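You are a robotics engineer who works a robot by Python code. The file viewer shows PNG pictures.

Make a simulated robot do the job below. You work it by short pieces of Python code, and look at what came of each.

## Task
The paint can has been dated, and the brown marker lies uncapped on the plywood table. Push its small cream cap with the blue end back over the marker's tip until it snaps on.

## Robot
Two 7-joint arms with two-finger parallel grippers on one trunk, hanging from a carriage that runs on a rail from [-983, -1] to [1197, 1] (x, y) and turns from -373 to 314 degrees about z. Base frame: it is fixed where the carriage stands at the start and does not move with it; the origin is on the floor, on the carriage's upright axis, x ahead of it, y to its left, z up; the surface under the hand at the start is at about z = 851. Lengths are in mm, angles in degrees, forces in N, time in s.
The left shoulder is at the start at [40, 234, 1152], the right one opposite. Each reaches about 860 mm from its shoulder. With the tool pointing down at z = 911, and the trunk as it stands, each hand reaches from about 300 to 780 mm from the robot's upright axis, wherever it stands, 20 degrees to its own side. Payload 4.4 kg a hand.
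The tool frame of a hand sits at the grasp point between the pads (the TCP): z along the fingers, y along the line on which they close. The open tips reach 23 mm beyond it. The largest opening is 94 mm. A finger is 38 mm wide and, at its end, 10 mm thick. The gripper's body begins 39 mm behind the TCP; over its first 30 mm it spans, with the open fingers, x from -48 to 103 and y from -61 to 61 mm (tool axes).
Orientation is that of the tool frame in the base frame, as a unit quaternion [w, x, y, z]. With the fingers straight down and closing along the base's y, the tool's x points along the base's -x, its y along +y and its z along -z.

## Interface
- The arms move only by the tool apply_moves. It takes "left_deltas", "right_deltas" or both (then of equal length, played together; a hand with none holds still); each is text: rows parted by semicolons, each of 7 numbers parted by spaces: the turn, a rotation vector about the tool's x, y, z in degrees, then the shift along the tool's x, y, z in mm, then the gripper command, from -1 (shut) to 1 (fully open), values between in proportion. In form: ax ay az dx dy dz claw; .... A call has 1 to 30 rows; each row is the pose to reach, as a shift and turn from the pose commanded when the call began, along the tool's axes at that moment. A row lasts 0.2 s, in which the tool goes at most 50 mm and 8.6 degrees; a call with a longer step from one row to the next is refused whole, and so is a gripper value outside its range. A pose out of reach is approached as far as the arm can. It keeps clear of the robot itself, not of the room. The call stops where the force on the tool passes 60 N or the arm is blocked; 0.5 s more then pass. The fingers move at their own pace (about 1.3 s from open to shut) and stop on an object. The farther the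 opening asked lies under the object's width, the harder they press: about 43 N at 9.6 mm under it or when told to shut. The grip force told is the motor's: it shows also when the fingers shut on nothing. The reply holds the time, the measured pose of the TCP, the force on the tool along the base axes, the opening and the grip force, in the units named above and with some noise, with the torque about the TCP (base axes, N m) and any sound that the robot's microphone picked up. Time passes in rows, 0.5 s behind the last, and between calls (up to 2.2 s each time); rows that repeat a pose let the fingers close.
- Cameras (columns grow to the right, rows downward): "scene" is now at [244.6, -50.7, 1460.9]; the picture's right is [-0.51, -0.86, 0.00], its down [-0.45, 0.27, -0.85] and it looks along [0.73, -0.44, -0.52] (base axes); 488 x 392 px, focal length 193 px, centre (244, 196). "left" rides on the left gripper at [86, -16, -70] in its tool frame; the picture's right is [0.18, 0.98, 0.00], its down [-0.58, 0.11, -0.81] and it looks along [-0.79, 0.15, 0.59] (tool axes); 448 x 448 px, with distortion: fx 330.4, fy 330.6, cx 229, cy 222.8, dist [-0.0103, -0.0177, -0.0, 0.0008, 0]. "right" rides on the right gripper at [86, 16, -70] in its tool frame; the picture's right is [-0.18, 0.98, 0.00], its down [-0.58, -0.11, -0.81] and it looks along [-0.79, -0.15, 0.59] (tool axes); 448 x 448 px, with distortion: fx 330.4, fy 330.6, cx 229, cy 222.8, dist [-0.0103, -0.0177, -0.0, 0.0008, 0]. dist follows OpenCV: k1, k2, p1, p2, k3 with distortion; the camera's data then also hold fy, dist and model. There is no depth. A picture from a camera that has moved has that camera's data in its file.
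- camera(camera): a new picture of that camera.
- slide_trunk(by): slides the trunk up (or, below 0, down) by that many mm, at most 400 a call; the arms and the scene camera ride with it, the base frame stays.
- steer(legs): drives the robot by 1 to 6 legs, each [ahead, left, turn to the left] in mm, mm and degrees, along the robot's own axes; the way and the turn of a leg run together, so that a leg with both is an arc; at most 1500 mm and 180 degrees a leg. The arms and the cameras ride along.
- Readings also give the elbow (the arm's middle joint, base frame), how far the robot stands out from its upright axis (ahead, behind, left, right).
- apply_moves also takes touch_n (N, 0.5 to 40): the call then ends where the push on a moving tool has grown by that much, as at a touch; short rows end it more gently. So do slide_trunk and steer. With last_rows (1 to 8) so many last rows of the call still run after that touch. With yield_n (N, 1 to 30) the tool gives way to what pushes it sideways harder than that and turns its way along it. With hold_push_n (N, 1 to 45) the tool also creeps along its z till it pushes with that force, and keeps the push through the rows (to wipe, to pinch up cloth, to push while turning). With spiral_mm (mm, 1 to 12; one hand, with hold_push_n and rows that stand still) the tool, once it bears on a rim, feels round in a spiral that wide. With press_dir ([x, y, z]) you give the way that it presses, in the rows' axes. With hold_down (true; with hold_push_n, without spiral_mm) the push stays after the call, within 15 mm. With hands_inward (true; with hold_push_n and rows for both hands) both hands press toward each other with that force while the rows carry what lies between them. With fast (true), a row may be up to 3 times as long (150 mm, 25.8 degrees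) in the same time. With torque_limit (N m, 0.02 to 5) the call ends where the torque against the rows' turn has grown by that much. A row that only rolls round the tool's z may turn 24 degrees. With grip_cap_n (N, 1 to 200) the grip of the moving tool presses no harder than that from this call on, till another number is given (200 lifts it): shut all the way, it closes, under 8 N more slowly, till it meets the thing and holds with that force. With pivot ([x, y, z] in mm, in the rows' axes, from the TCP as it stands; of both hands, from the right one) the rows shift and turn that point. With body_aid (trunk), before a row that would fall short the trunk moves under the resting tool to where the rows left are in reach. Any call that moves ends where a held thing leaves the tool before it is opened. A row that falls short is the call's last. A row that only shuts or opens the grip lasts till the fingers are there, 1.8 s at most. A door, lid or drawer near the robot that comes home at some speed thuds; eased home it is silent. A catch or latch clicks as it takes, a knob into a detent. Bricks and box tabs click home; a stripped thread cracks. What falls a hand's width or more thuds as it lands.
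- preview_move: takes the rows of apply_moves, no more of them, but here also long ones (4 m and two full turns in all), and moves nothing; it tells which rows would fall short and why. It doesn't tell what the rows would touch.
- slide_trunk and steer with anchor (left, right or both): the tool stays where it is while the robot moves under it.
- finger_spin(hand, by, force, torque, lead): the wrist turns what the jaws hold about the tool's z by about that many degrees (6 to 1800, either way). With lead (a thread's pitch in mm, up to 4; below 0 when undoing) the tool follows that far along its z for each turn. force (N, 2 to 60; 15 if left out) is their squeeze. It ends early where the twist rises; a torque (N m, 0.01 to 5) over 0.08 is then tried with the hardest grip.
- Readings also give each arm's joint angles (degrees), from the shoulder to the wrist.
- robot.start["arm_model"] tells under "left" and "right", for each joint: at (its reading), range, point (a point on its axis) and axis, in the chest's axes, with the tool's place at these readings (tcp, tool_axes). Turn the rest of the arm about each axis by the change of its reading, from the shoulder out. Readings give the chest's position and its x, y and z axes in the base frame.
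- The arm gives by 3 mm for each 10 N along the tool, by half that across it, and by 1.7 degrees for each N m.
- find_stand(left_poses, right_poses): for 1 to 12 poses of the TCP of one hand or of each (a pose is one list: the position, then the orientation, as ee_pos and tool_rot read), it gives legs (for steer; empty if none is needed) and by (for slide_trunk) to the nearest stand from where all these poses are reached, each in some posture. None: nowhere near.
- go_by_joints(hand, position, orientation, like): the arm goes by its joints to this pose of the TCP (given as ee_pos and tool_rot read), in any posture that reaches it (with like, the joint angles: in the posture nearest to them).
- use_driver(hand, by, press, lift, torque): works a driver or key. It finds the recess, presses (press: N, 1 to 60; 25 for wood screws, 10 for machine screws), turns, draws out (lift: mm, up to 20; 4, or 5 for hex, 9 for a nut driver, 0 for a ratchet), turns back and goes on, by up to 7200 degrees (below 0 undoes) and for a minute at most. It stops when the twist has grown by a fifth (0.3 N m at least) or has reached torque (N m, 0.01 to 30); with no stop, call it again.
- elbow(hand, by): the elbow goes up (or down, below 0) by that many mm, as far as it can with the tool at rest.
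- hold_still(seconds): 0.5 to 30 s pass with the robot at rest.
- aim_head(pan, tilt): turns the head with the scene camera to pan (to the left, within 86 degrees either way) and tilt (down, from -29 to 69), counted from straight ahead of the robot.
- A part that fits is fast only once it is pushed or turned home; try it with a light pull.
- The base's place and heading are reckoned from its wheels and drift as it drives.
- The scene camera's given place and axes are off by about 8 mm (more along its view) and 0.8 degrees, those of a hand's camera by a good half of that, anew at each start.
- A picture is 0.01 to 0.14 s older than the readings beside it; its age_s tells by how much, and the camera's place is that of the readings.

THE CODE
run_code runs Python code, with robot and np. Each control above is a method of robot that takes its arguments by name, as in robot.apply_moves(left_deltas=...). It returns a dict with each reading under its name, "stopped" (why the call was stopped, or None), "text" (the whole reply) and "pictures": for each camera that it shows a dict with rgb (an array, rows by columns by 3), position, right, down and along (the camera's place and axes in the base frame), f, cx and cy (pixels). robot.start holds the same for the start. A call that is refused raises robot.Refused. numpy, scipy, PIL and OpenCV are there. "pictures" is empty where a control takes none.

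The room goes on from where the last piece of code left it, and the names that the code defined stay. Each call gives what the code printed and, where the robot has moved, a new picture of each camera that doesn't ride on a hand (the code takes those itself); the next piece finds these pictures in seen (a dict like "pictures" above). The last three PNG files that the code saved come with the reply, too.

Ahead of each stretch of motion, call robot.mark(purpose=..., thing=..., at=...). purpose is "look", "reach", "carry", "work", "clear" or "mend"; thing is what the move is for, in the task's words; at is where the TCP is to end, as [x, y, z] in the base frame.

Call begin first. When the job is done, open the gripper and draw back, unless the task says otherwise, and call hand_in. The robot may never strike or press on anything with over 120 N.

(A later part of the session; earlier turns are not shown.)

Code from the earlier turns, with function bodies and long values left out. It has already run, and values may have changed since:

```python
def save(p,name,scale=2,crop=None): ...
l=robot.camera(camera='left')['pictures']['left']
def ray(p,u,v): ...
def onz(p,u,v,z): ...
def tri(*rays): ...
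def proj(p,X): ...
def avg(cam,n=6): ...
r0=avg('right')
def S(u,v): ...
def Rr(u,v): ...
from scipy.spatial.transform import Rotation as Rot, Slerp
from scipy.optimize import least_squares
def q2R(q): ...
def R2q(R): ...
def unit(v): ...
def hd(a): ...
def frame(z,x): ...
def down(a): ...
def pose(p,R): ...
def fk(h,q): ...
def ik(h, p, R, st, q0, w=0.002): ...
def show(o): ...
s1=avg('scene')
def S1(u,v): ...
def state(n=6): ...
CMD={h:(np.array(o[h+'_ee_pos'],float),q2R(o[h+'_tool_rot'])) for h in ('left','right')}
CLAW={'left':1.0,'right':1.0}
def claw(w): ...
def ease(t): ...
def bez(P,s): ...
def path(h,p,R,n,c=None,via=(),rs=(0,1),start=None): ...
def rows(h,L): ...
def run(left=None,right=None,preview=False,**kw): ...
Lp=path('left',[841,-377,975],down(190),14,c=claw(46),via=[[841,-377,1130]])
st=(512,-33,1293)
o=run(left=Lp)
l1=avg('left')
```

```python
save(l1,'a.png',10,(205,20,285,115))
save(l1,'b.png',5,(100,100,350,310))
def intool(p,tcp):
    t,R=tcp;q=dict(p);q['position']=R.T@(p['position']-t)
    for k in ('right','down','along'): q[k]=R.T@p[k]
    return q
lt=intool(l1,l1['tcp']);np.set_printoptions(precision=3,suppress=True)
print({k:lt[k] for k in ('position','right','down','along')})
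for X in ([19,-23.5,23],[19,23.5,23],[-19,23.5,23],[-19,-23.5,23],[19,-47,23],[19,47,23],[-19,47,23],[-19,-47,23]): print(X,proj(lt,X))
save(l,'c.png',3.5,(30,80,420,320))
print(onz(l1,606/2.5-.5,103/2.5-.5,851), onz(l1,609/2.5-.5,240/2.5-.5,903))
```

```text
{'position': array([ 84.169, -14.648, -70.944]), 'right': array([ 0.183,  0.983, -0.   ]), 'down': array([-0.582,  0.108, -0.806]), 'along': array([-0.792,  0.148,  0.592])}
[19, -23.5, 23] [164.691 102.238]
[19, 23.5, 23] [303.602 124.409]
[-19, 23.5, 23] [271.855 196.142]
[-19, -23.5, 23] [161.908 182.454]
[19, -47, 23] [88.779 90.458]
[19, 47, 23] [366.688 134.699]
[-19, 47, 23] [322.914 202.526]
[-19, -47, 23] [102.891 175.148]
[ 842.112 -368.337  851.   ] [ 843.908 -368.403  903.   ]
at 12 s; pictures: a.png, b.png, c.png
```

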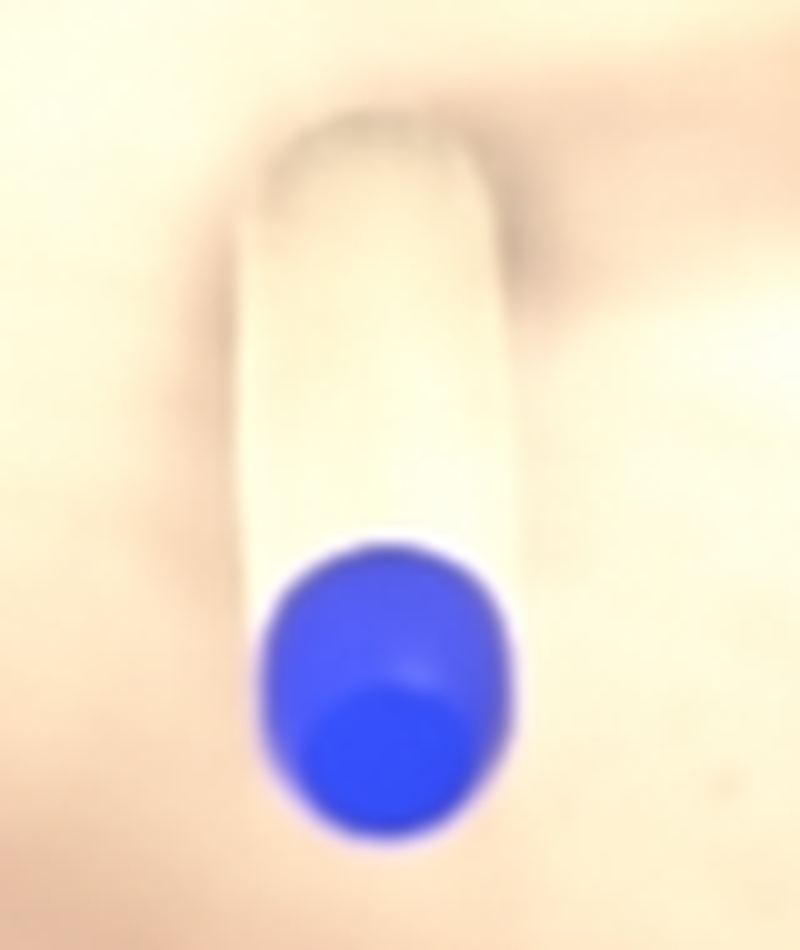

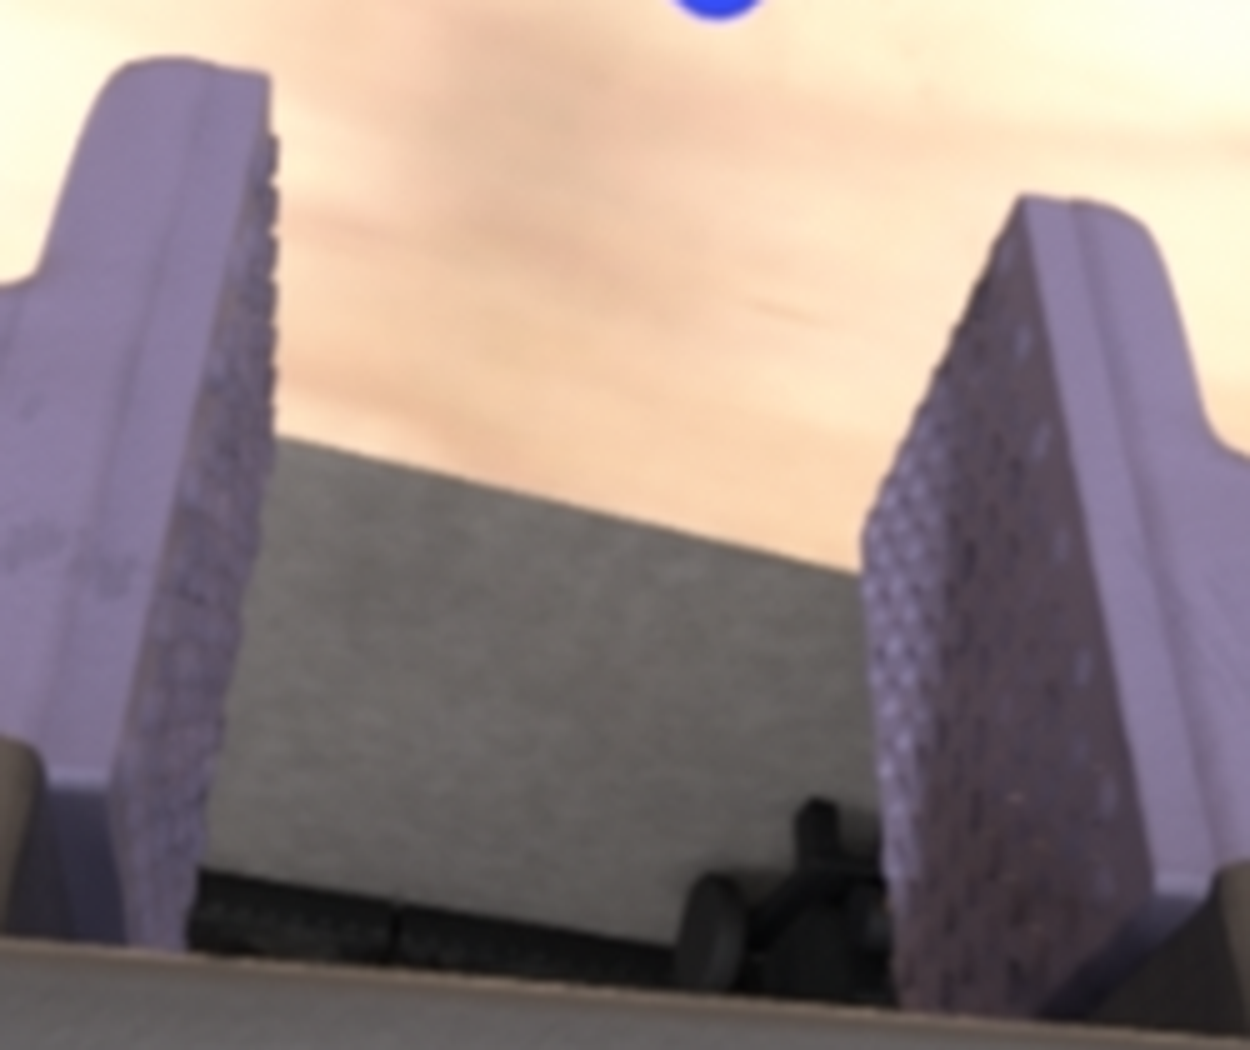

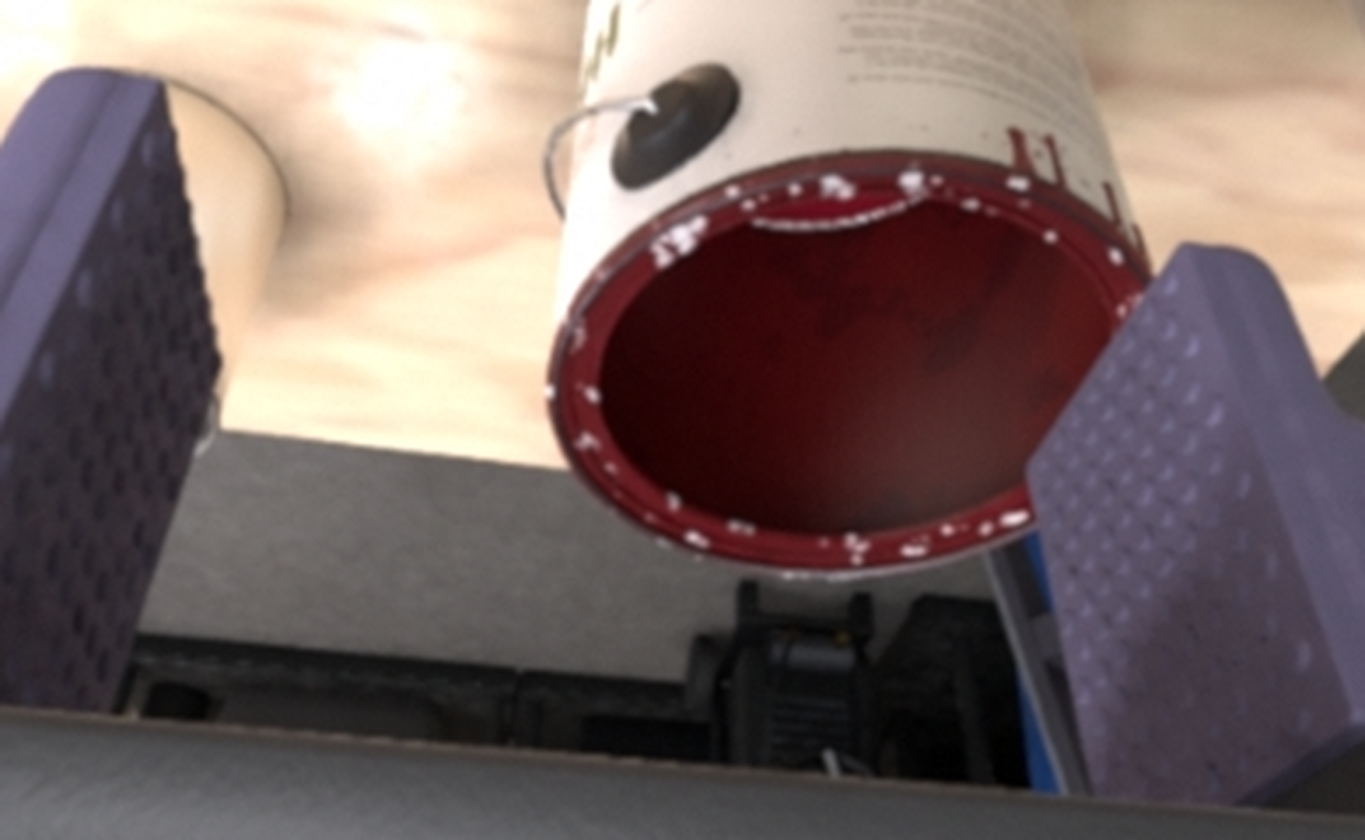

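```python
def camT(h,x):
    sg=1 if h=='left' else -1
    q=dict(lt);D=Rot.from_rotvec(np.radians(x[3:6])).as_matrix()
    q['position']=np.array([86,-16*sg,-70.])+x[:3]
    al=unit([-0.792,0.148*sg,0.592]);ri=unit([0.1837*sg,0.983,0]);dn=np.cross(al,ri)
    q['right'],q['down'],q['along']=D@ri,D@dn,D@al
    return q
obsL=[(1,-1,47.2,153.5,114.5),(1,1,47.2,304,138.5),(-1,1,47.2,272,207),(1,-1,93.9,76,103),(1,1,93.9,367.5,149),(-1,1,93.9,322.7,213),(-1,-1,93.9,93,185)]
for zt in (23,21):
    def f(x):
        c=camT('left',x)
        return np.r_[np.concatenate([proj(c,[sx*x[7],sy*(w/2+x[6]),zt])-[u,v] for sx,sy,w,u,v in obsL])/0.7,x[:3]/3,x[3:6]/0.35,x[6]/1.5,(x[7]-19)/1]
    sol=least_squares(f,np.r_[np.zeros(7),19]);print(zt,sol.x,sol.fun[:14])
    c=camT('left',sol.x)
    print('base',onz(c,205+37.3-.5,20+22-.5,975.4-851),'top',[onz(c,205+38.7-.5,20+76-.5,z) for z in (70,74,78)])
print('base',onz(lt,205+37.3-.5,20+22-.5,975.4-851),'top',[onz(lt,205+38.7-.5,20+76-.5,z) for z in (70,74,78)])
save(r0,'c.png',3.5,(30,80,420,320))
```

```text
23 [-0.041  2.441  3.851  0.014 -0.056 -0.234  1.52  18.755] [-0.218  0.338  0.082 -0.06  -0.138 -0.013  0.407 -0.112 -0.399 -0.581
  0.535  0.438 -0.173 -0.016]
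base [  0.438   9.947 124.4  ] top [array([ 1.477,  9.122, 70.   ]), array([-1.005,  9.788, 74.   ]), array([-3.487, 10.454, 78.   ])]
21 [-0.091  2.455  2.003  0.013 -0.088 -0.232  1.474 18.742] [-0.143  0.361  0.042 -0.063 -0.194 -0.02   0.342 -0.106 -0.324 -0.568
  0.558  0.437 -0.191 -0.011]
base [ -0.567  10.196 124.4  ] top [array([ 0.176,  9.452, 70.   ]), array([-2.309, 10.118, 74.   ]), array([-4.794, 10.785, 78.   ])]
base [ -3.384   9.182 124.4  ] top [array([-3.203,  8.526, 70.   ]), array([-5.683,  9.184, 74.   ]), array([-8.163,  9.841, 78.   ])]
at 12 s; pictures: c.png
```

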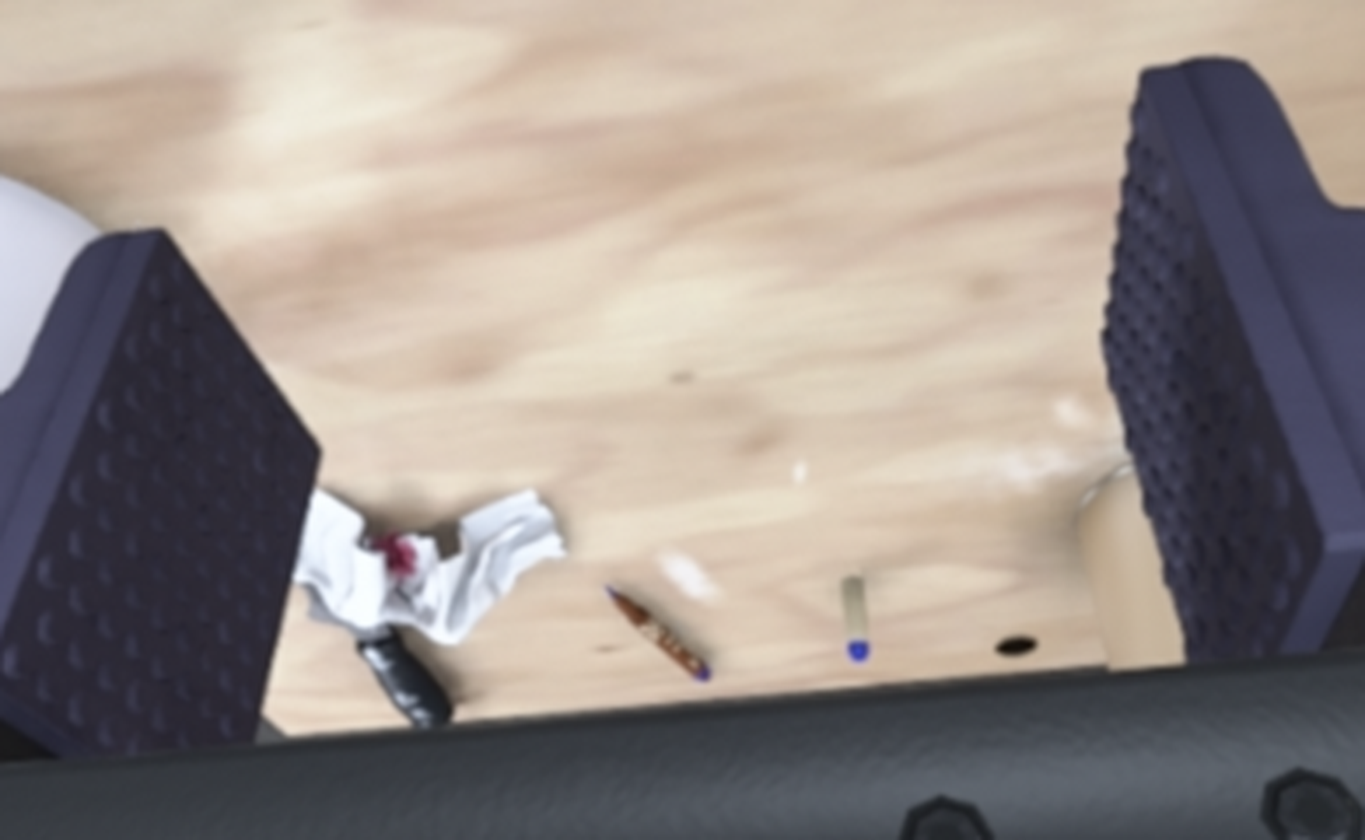

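```python
XL=np.array([-0.06,2.45,3.3,0.014,-0.06,-0.233]);cL=camT('left',XL)
t,R=l1['tcp'];capP=t+R@np.array([0,9.7,0]);capP[2]=892;print(capP)
robot.mark(purpose='reach',thing='cream cap with the blue end',at=capP.tolist())
o=run(left=path('left',capP,down(190),7,c=claw(30),via=[[capP[0],capP[1],950],[capP[0],capP[1],920]]))
def snap(h,o,n=6):
    p=avg(h,n);p['tcp']=(np.array(o[h+'_ee_pos']),q2R(o[h+'_tool_rot']));p['o']={k:v for k,v in o.items() if k!='pictures'};return p
l2=snap('left',o);save(l2,'l.png',2.5);print(intool(l2,l2['tcp'])['position'])
for z in (41,23,0,-11): print(z,(proj(cL,[0,0,z])+.5)*2.5)
```

```text
[ 839.137 -368.544  892.   ]
time_s: 13.6
left_ee_pos: [839.3, -369.1, 892.2]
left_tool_rot: [-0.001, -0.09, 0.996, 0.002]
left_force: [0.5, -0.2, -0.5]
left_wrist_torque: [0.01, 0.0, -0.03]
left_width: 29.0
left_grasp_force: 0.1
left_joint angles: [71.0, -6.6, -105.4, 67.4, 77.0, -71.4, 122.0]
left_elbow: [927.0, -74.8, 1165.1]
right_ee_pos: [613.6, -510.6, 1276.4]
right_tool_rot: [0.0, 0.285, 0.959, 0.0]
right_force: [0.1, 0.0, 0.2]
right_wrist_torque: [0.0, 0.0, 0.02]
right_width: 94.0
right_grasp_force: 0.2
right_joint angles: [79.8, 74.6, -50.8, 125.2, -74.3, 115.3, -126.8]
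right_elbow: [330.2, -581.3, 1292.5]
left joints allow a turn about the tool's z of: [290.0, -50.0]
trunk travel left (down, up): [-511.0, 259.0]
robot x, y, heading: [509.8, 2.6, -33.1]
stands out: [527.0, 94.0, 298.0, 666.0]
chest position: [513.7, 0.8, 1295.5]
chest axes: [[0.8384, -0.5451, 0.0], [0.5451, 0.8384, 0.0], [0.0, 0.0, 1.0]]
head pan, tilt: [-20.0, 62.0]
left err [ 0.163 -0.556  0.2  ] [0.218 0.134 0.327]
right err [0. 0. 0.] [0. 0. 0.]
[ 84.878 -16.381 -70.63 ]
41 [556.686 339.559]
23 [555.118 417.916]
0 [552.703 540.357]
-11 [551.339 610.361]
at 14 s; pictures: scene, l.png
```

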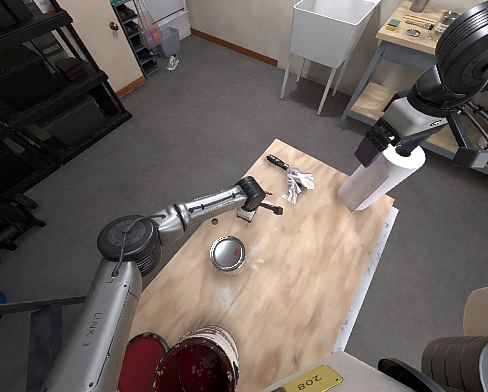

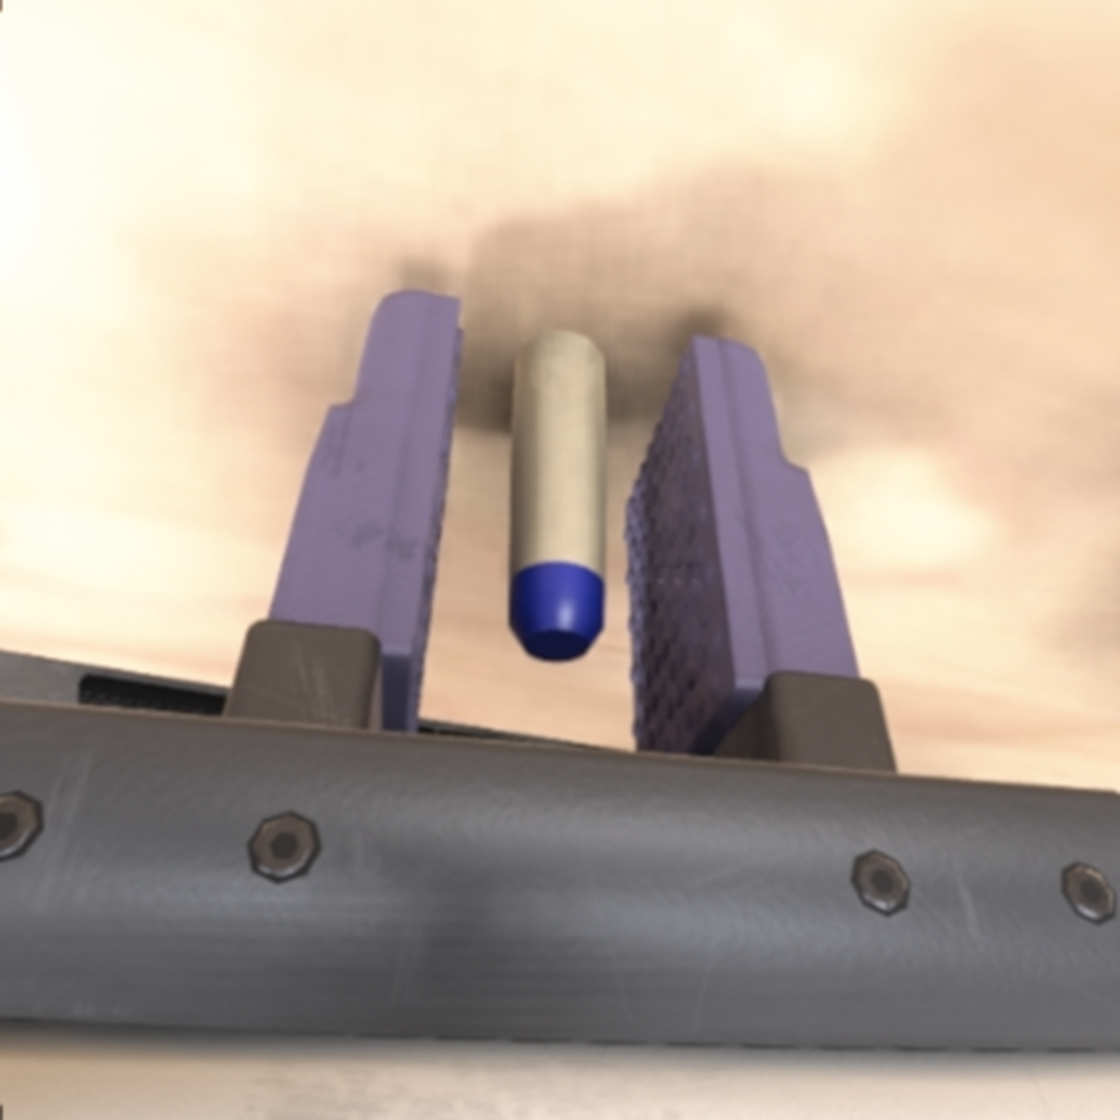

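```python
def world(c,tcp,p=None):
    t,R=tcp;q=dict(c);q['position']=t+R@c['position']
    for k in ('right','down','along'): q[k]=R@c[k]
    if p is not None:q['rgb']=p['rgb']
    return q
def P25(u,v): return (u/2.5-.5,v/2.5-.5)
w1=world(cL,l1['tcp']);w2=world(cL,l2['tcp'])
for a,b in ((w1,w2),(l1,l2)):
    print('top',tri(ray(a,243.2,95.5),ray(b,*P25(556,644))),'base',tri(ray(a,241.8,41.5),ray(b,*P25(560,363))))
print('y off',[onz(cL,*P25(556,644),z) for z in (-10,-12,-14)],[onz(cL,*P25(560,363),z) for z in (37,39,41)])
```

```text
top (array([ 835.062, -370.254,  910.575]), [0.2, 0.2]) base (array([ 833.519, -370.485,  863.777]), [0.1, 0.1])
top (array([ 837.662, -372.007,  913.96 ]), [0.7, 0.7]) base (array([ 836.186, -372.178,  866.499]), [0.9, 0.9])
y off [array([ -9.723,   2.259, -10.   ]), array([ -6.349,   1.702, -12.   ]), array([ -2.974,   1.144, -14.   ])] [array([-1.324,  0.823, 37.   ]), array([-3.007,  1.1  , 39.   ]), array([-4.69 ,  1.378, 41.   ])]
at 14 s; pictures: none, as the robot has not moved
```

```python
p,R=CMD['left'];p2=p+R@np.array([-2,0.8,0])
robot.mark(purpose='reach',thing='cream cap with the blue end',at=p2.tolist())
o=run(left=[(p2,R,claw(22)),(p2,R,claw(15)),(p2,R,-1)])
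l3=snap('left',o);save(l3,'l.png',2.5)
```

```text
time_s: 14.9
left_ee_pos: [841.1, -368.9, 891.2]
left_tool_rot: [-0.001, -0.089, 0.996, 0.001]
left_force: [-1.1, 0.3, 1.0]
left_mean force: [0.12, 0.09, 0.13]
left_wrist_torque: [0.0, -0.04, 0.02]
left_width: 13.7
left_grasp_force: 39.2
left_joint angles: [71.0, -6.4, -105.3, 67.7, 76.9, -71.3, 122.0]
left_elbow: [926.3, -70.5, 1169.3]
right_ee_pos: [613.5, -510.6, 1276.4]
right_tool_rot: [0.0, 0.285, 0.959, 0.0]
right_force: [-0.1, -1.2, 0.0]
right_mean force: [0.12, 0.12, 0.3]
right_wrist_torque: [0.01, -0.01, 0.03]
right_width: 94.0
right_grasp_force: 0.0
right_joint angles: [79.8, 74.6, -50.8, 125.2, -74.3, 115.3, -126.8]
right_elbow: [330.2, -581.3, 1292.5]
left joints allow a turn about the tool's z of: [290.0, -50.0]
trunk travel left (down, up): [-511.0, 259.0]
robot x, y, heading: [509.8, 2.6, -33.1]
stands out: [528.0, 94.0, 298.0, 666.0]
chest position: [513.6, 0.8, 1295.5]
chest axes: [[0.8384, -0.5451, 0.0], [0.5451, 0.8384, 0.0], [0.0, 0.0, 1.0]]
head pan, tilt: [-20.0, 62.0]
left err [ 0.132 -1.492 -0.8  ] [0.104 0.124 0.212]
right err [-0.1  0.   0. ] [0. 0. 0.]
at 15 s; pictures: scene, l.png
```

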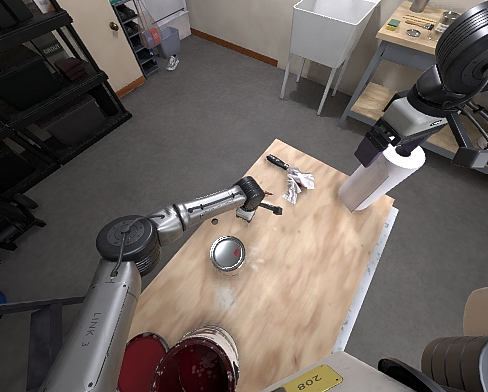

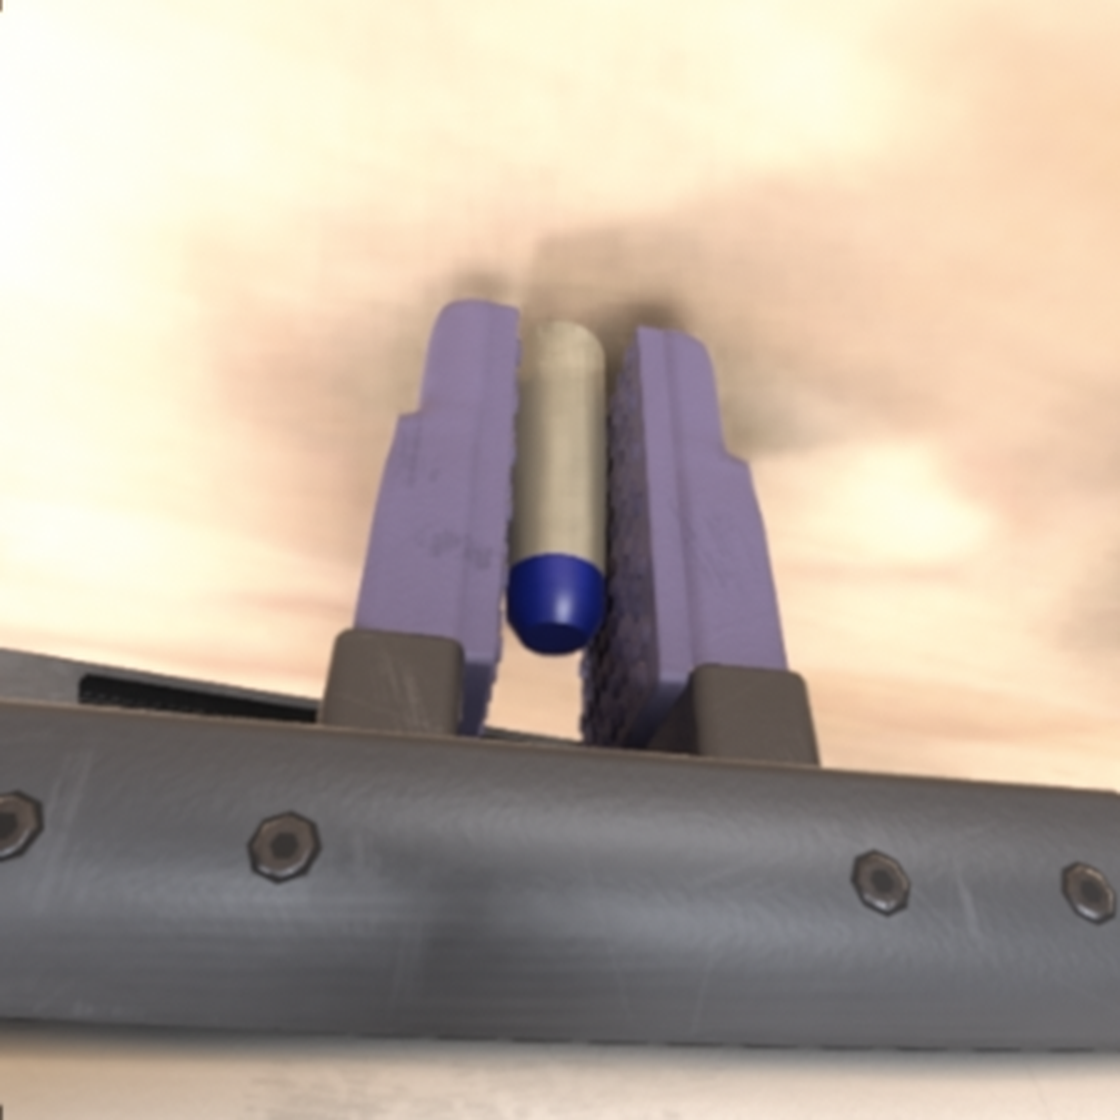

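```python
b=onz(w1,*P25(117,306),858);a=onz(w1,*P25(22,60),858);print(b,a,np.degrees(np.arctan2(*(b-a)[[1,0]])))
az,el=-80,30
u=hd(az)*np.cos(np.radians(el))+np.array([0,0,-np.sin(np.radians(el))])
yR=hd(az-90); RR=np.column_stack([u,yR,np.cross(u,yR)]); RL=frame(u,hd(az-90))
if RR[2,2]>0: RR=np.column_stack([u,-yR,np.cross(u,-yR)])
print(RR,RL)
pL=np.array([835,-335,1075.])
mkP=b-hd(20)*42;mkP[2]=928;print(mkP)
p0=CMD['left'][0]
N=24
Lp=path('left',pL,RL,16,via=[p0+[0,0,110]],rs=(0.15,1));Lp+= [Lp[-1]]*(N-16)
Rp=path('right',mkP,down(20),N,c=claw(40),via=[[mkP[0]-60,mkP[1]-15,1200]])
o_=run(left=Lp,right=Rp,preview=True)
```

```text
[ 929.673 -472.017  858.   ] [ 869.108 -487.778  858.   ] 14.587412991297924
[[ 0.15  -0.985 -0.087]
 [-0.853 -0.174  0.492]
 [-0.5    0.    -0.866]] [[-0.985 -0.087  0.15 ]
 [-0.174  0.492 -0.853]
 [-0.    -0.866 -0.5  ]]
[ 890.206 -486.381  928.   ]
every row is in reach
at 15 s; pictures: scene
```

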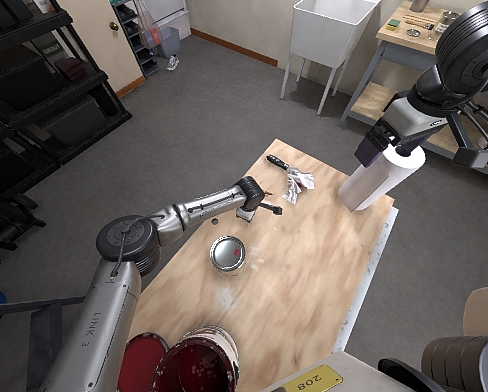

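```python
mkP=b-hd(18)*42;mkP[2]=928
Rp=path('right',mkP,down(18),N,c=claw(40),via=[[mkP[0]-60,mkP[1]-15,1200]])
robot.mark(purpose='reach',thing='brown marker',at=[float(mkP[0]),float(mkP[1]),876])
o=run(left=Lp,right=Rp)
r1=snap('right',o);l4=snap('left',o);save(r1,'r.png',2.5);save(l4,'l.png',2.5)
```

```text
time_s: 20.0
left_ee_pos: [835.2, -336.0, 1074.8]
left_tool_rot: [0.044, -0.075, 0.864, -0.496]
left_force: [0.2, -0.1, -0.4]
left_wrist_torque: [0.01, 0.01, 0.01]
left_width: 13.7
left_grasp_force: 38.9
left_joint angles: [62.4, 18.2, -85.7, 117.3, 15.7, -60.5, 149.5]
left_elbow: [993.6, 70.5, 1126.2]
right_ee_pos: [889.0, -484.0, 928.0]
right_tool_rot: [0.0, 0.987, 0.159, 0.001]
right_force: [-0.4, -1.0, 0.2]
right_wrist_torque: [-0.02, 0.01, -0.02]
right_width: 40.1
right_grasp_force: 0.0
right_joint angles: [62.4, 32.9, -78.4, 79.9, -112.0, 82.2, -5.2]
right_elbow: [570.6, -529.7, 1145.2]
left joints allow a turn about the tool's z of: [360.0, -80.0]
right joints allow a turn about the tool's z of: [200.0, -170.0]
trunk travel left (down, up): [-511.0, 259.0]
robot x, y, heading: [509.9, 2.6, -33.1]
stands out: [675.0, 94.0, 383.0, 490.0]
chest position: [513.7, 0.8, 1295.4]
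chest axes: [[0.8384, -0.5451, 0.0], [0.5451, 0.8384, 0.0001], [-0.0001, -0.0001, 1.0]]
head pan, tilt: [-20.0, 62.0]
left err [ 0.2 -1.  -0.2] [ 0.286 -0.045 -0.024]
right err [-0.729  0.995  0.   ] [ 0.018 -0.113  0.303]
at 20 s; pictures: scene, r.png, l.png
```

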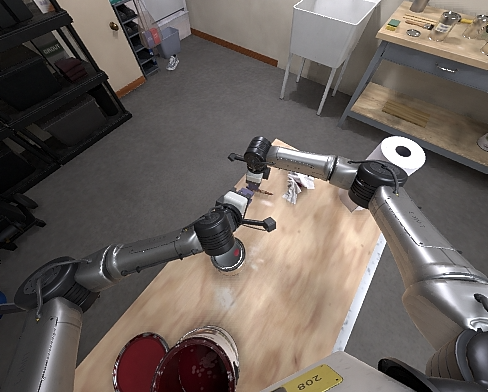

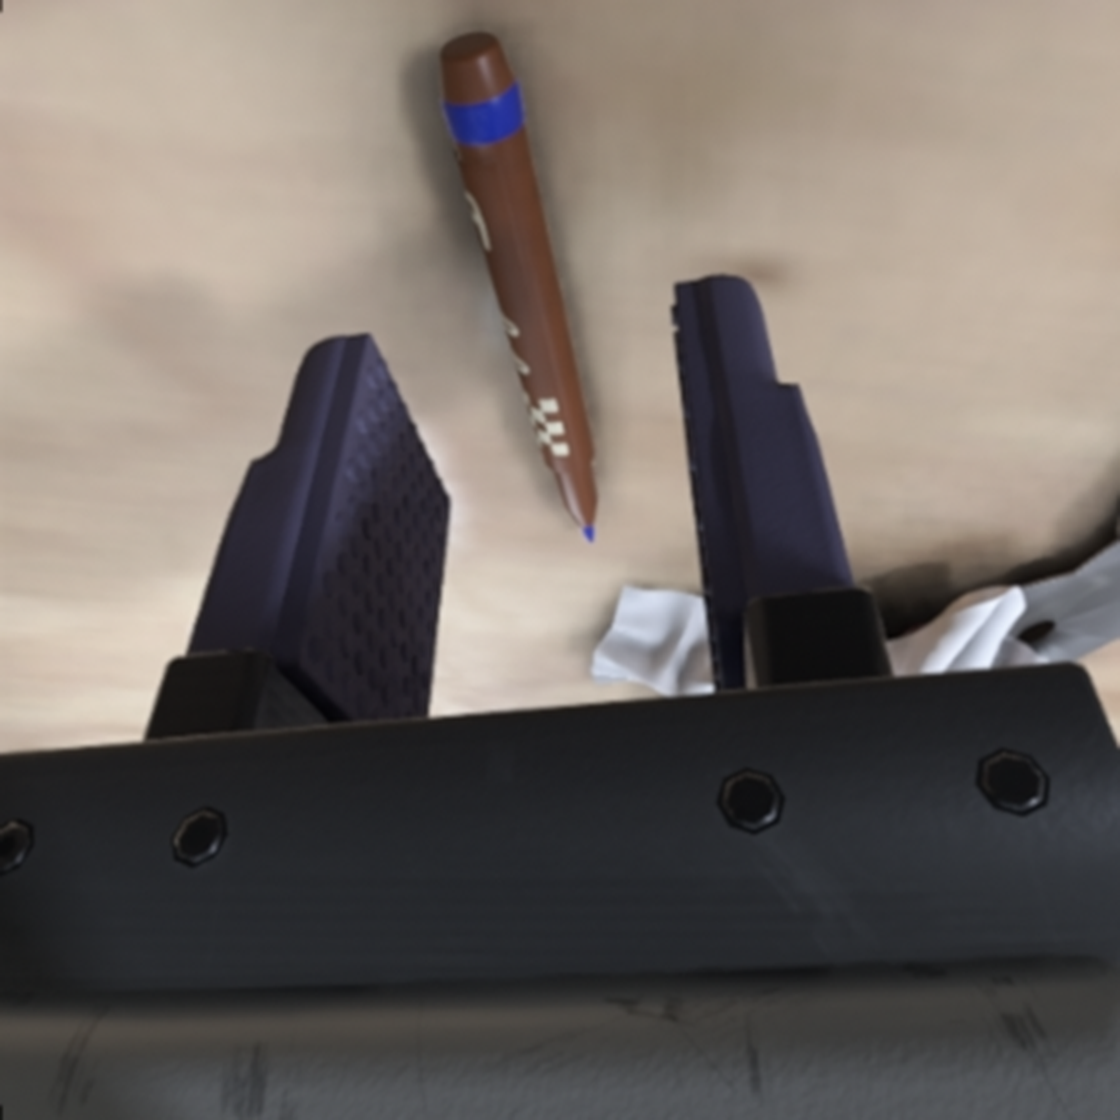

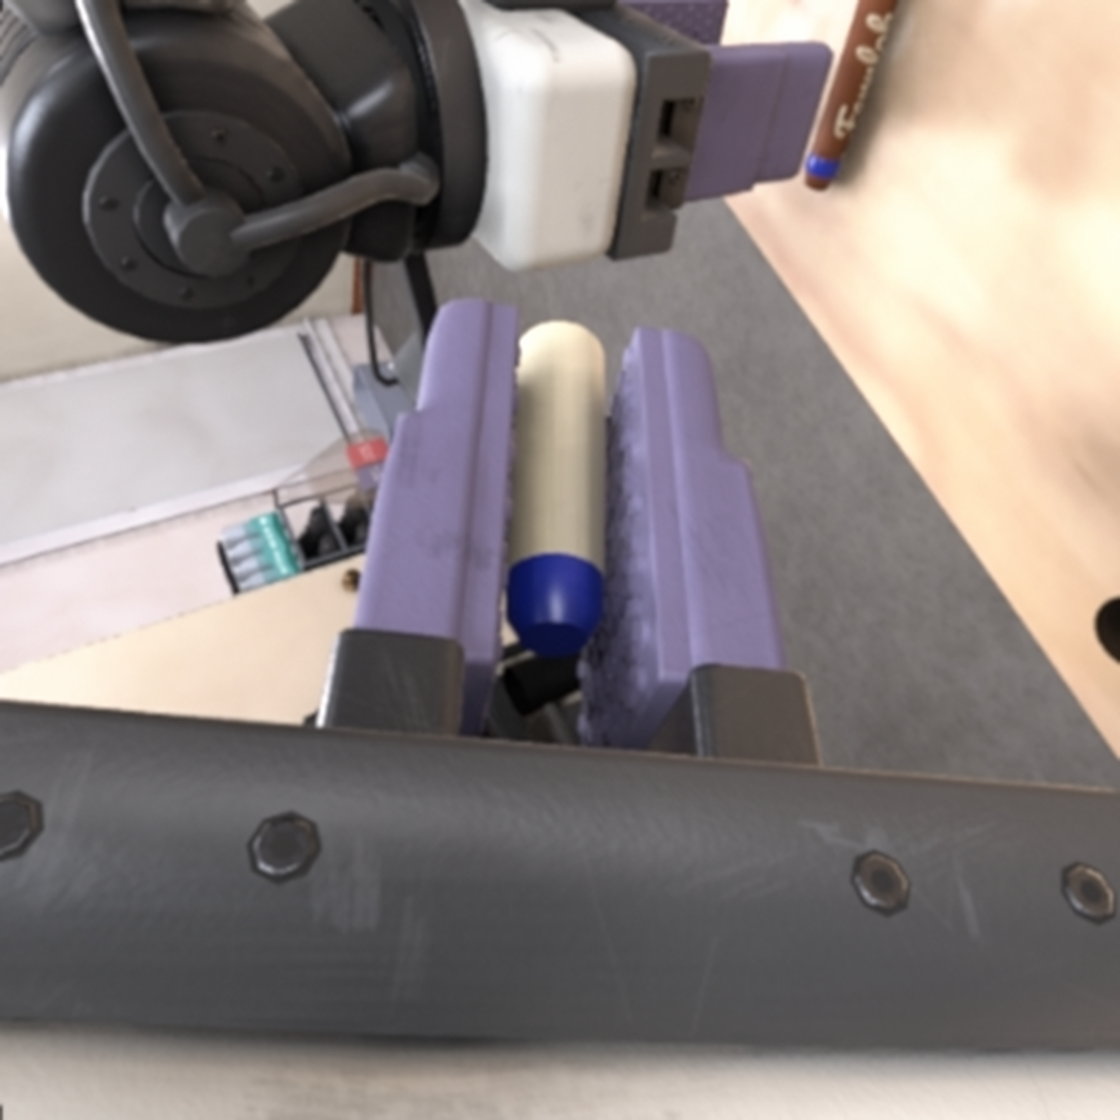

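```python
obsR=[(1,-1,94,76.1,144.9),(-1,-1,94,121.5,208.4),(1,1,94,355.8,99.8),(1,-1,40.1,147.5,132.7),(-1,-1,40.1,179.9,198.3),(1,1,40.1,269.5,113.1)]
def f(x):
    c=camT('right',x)
    return np.r_[np.concatenate([proj(c,[sx*18.75,sy*(w/2+1.5),22.5])-[u_,v] for sx,sy,w,u_,v in obsR])/0.7,x[:3]/3,x[3:6]/0.35]
sol=least_squares(f,np.zeros(6));print(sol.x,sol.fun[:12]);XR=sol.x;cR=camT('right',XR)
print(intool(r1,r1['tcp'])['position'],intool(l4,l4['tcp'])['position'])
wr=world(cR,r1['tcp']);w4=world(cL,l4['tcp'])
print('band',tri(ray(wr,*P25(484,108)),ray(w4,*P25(823,168)),ray(w1,*P25(107,281))))
print('band given',tri(ray(r1,*P25(484,108)),ray(l4,*P25(823,168)),ray(l1,*P25(107,281))))
for n,q in [('butt',(469,47)),('band',(484,108)),('shoulder',(571,462)),('nib base',(588,523)),('tip',(591,542))]:
    print(n,onz(cR,*P25(*q),70),onz(wr,*P25(*q),858))
save(r1,'r.png',6,(150,0,270,230))
```

```text
[ 0.951  4.039 -0.599 -0.153 -0.389  0.009] [ 0.682 -1.006  0.744 -1.002 -0.854 -0.306 -1.02  -0.006 -0.845  3.062
  1.414 -0.343]
[ 87.327  16.328 -69.122] [ 84.524 -16.258 -70.81 ]
band (array([ 914.343, -470.385,  866.185]), [0.4, 0.9, 0.6])
band given (array([ 915.646, -469.05 ,  870.566]), [2.5, 0.8, 3.1])
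butt [33.734 -6.134 70.   ] [ 919.212 -467.557  858.   ]
band [24.166 -6.338 70.   ] [ 910.07 -470.37  858.  ]
shoulder [-63.333  -8.214  70.   ] [ 826.567 -496.05   858.   ]
nib base [-88.284  -8.21   70.   ] [ 802.962 -503.872  858.   ]
tip [-96.943  -8.845  70.   ] [ 794.575 -505.982  858.   ]
at 20 s; pictures: r.png
```

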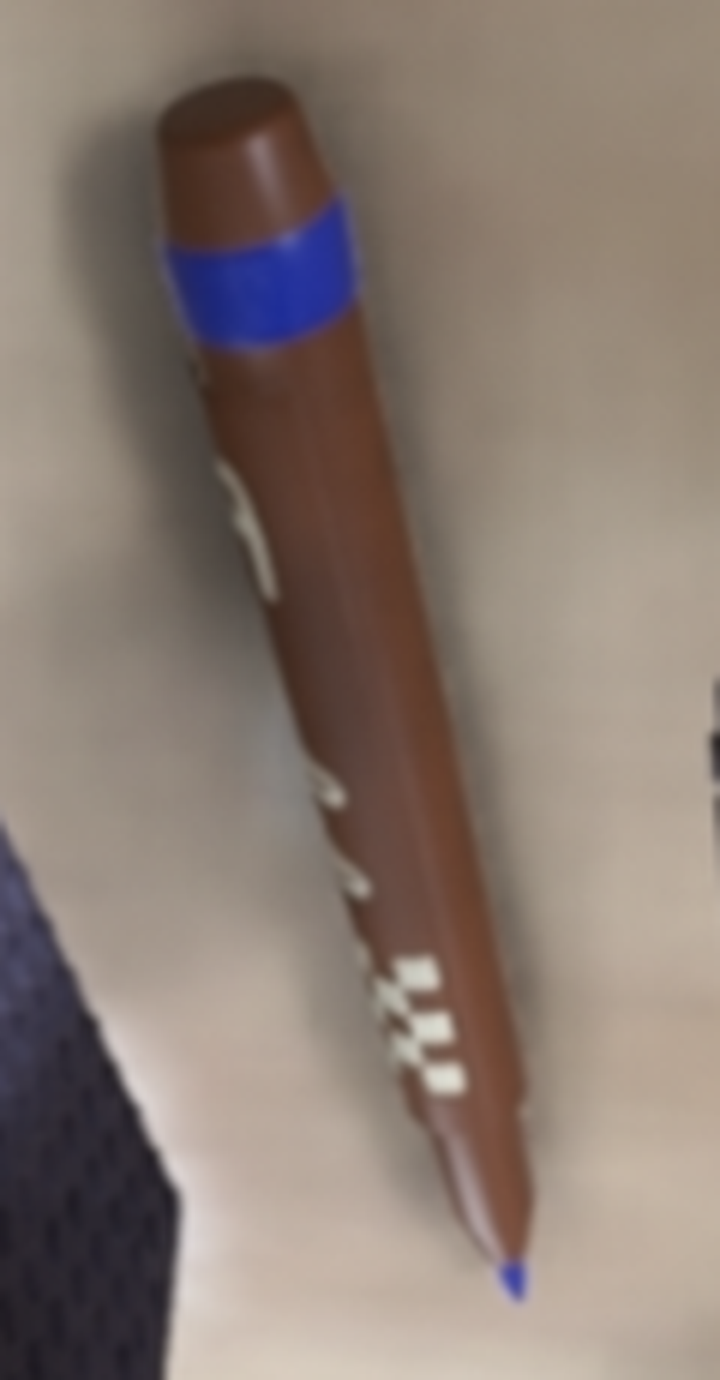

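```python
p,R=CMD['right'];g=p+R@np.array([-16,-6.8,0]);g[2]=888
robot.mark(purpose='reach',thing='brown marker',at=[float(g[0]),float(g[1]),877])
o=run(right=path('right',g,down(16.8),5,c=claw(30),via=[[g[0],g[1],908]]))
r2=snap('right',o);save(r2,'r.png',2.5);l5=snap('left',o);save(l5,'l.png',6,(260,0,400,110))
```

```text
time_s: 21.3
left_ee_pos: [835.1, -336.0, 1074.8]
left_tool_rot: [0.044, -0.075, 0.864, -0.496]
left_force: [0.0, 0.0, -0.5]
left_wrist_torque: [-0.02, -0.02, 0.0]
left_width: 13.7
left_grasp_force: 39.3
left_joint angles: [62.4, 18.2, -85.7, 117.3, 15.7, -60.5, 149.5]
left_elbow: [993.6, 70.5, 1126.2]
right_ee_pos: [871.9, -482.9, 887.4]
right_tool_rot: [0.0, 0.989, 0.146, 0.0]
right_force: [0.6, -1.0, 0.2]
right_wrist_torque: [0.01, 0.01, 0.0]
right_width: 31.0
right_grasp_force: 0.1
right_joint angles: [58.7, 33.8, -79.4, 79.7, -114.2, 78.4, -3.9]
right_elbow: [558.4, -527.5, 1126.0]
right joints allow a turn about the tool's z of: [200.0, -170.0]
trunk travel left (down, up): [-511.0, 259.0]
robot x, y, heading: [509.8, 2.6, -33.1]
stands out: [661.0, 94.0, 382.0, 494.0]
chest position: [513.6, 0.9, 1295.4]
chest axes: [[0.8384, -0.5451, -0.0001], [0.5451, 0.8384, 0.0], [0.0, -0.0001, 1.0]]
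head pan, tilt: [-20.0, 62.0]
left err [ 0.1 -1.  -0.2] [ 0.286 -0.045 -0.024]
right err [-0.511  0.572 -0.6  ] [ 0.     0.    -0.005]
at 21 s; pictures: scene, r.png, l.png
```

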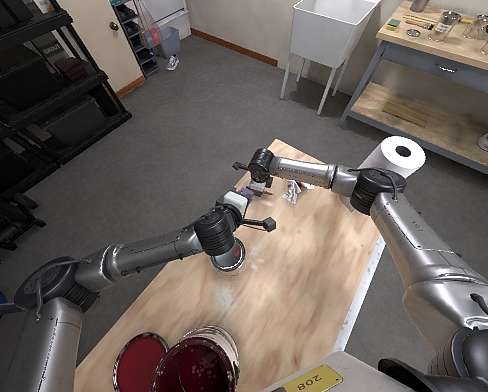

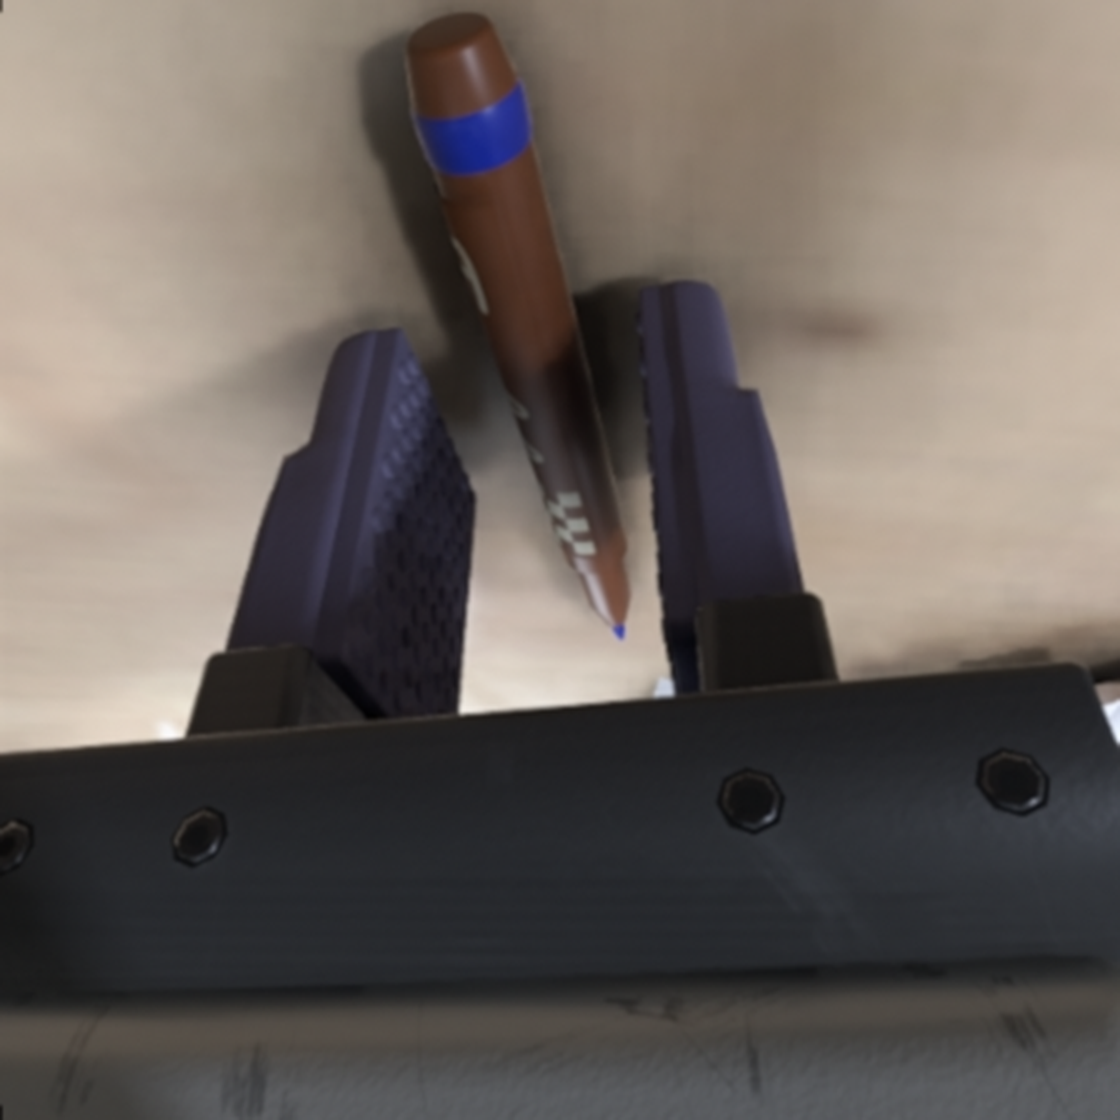

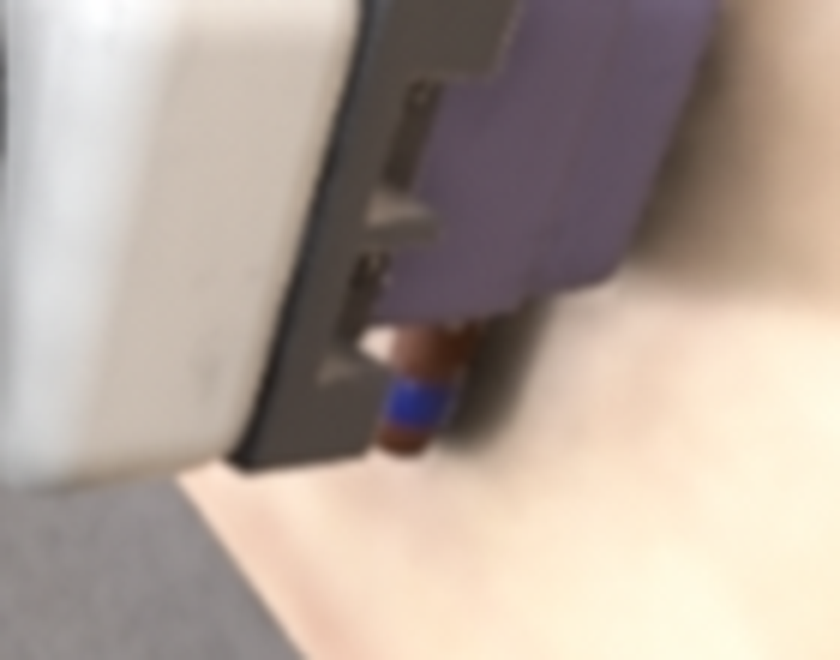

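```python
wr2=world(cR,r2['tcp'])
for n,a,b_ in [('butt',(470,46),(449,33)),('band',(484,108),(473,126)),('shoulder',(571,462),(598,560)),('nib base',(588,525),(618,626)),('tip',(591,542),(622,640))]:
    print(n,tri(ray(wr,*P25(*a)),ray(wr2,*P25(*b_))),onz(cR,*P25(*b_),26))
for z in (858,860,862,864,866):
    print(z,[np.linalg.norm(onz(w,*P25(*a),z)-onz(w,*P25(*b_),z)) for w,a,b_ in ((wr,(470,46),(588,525)),(wr2,(449,33),(618,626)))])
```

```text
butt (array([ 921.945, -468.141,  862.846]), [0.5, 0.5]) [52.139  0.354 26.   ]
band (array([ 903.521, -469.808,  844.267]), [0.1, 0.1]) [42.073  0.115 26.   ]
shoulder (array([ 837.287, -494.953,  867.9  ]), [0.3, 0.3]) [-45.536   0.571  26.   ]
nib base (array([ 815.2  , -502.156,  868.445]), [0.3, 0.3]) [-71.382   0.92   26.   ]
tip (array([ 803.991, -504.787,  865.149]), [0.4, 0.4]) [-77.703   0.951  26.   ]
858 [np.float64(122.7756693700707), np.float64(127.8692862983249)]
860 [np.float64(121.0314055234739), np.float64(125.311862658272)]
862 [np.float64(119.28714167687696), np.float64(122.75443901821914)]
864 [np.float64(117.54287783028013), np.float64(120.19701537816626)]
866 [np.float64(115.7986139836832), np.float64(117.63959173811348)]
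at 21 s; pictures: none, as the robot has not moved
```

```python
p,R=CMD['right'];c=CLAW['right']
L=[(p+R@np.array([0,0.3,1.4*i]),R,c) for i in range(1,10)]
o=run(right=L,touch_n=3)
r3=snap('right',o);save(r3,'r.png',2.5)
```

```text
time_s: 22.9
left_ee_pos: [835.1, -336.1, 1074.7]
left_tool_rot: [0.044, -0.075, 0.864, -0.496]
left_force: [0.2, 0.1, 0.0]
left_wrist_torque: [0.02, 0.02, 0.0]
left_width: 13.7
left_grasp_force: 39.9
left_joint angles: [62.4, 18.2, -85.7, 117.3, 15.7, -60.5, 149.5]
left_elbow: [993.6, 70.5, 1126.2]
right_ee_pos: [872.7, -483.6, 883.9]
right_tool_rot: [0.0, 0.989, 0.147, 0.0]
right_force: [0.1, -0.3, -0.4]
right_wrist_torque: [0.0, 0.03, -0.02]
right_width: 31.0
right_grasp_force: 0.1
right_joint angles: [58.5, 33.4, -79.5, 78.8, -114.4, 77.8, -4.3]
right_elbow: [557.7, -525.8, 1126.9]
right joints allow a turn about the tool's z of: [200.0, -170.0]
trunk travel left (down, up): [-511.0, 259.0]
robot x, y, heading: [509.8, 2.6, -33.1]
stands out: [662.0, 94.0, 382.0, 492.0]
chest position: [513.6, 0.8, 1295.4]
chest axes: [[0.8384, -0.5451, 0.0], [0.5451, 0.8384, 0.0], [0.0, 0.0, 1.0]]
head pan, tilt: [-20.0, 62.0]
stopped in row 6 (right hand): the force on the tool changed by as much as was asked; the commanded pose now lies on the row's line, as far along as the tool got
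left err [ 0.1 -1.1 -0.3] [ 0.286 -0.045 -0.024]
right err [0.203 0.16  8.5  ] [0.    0.    0.109]
at 23 s; pictures: scene, r.png
```

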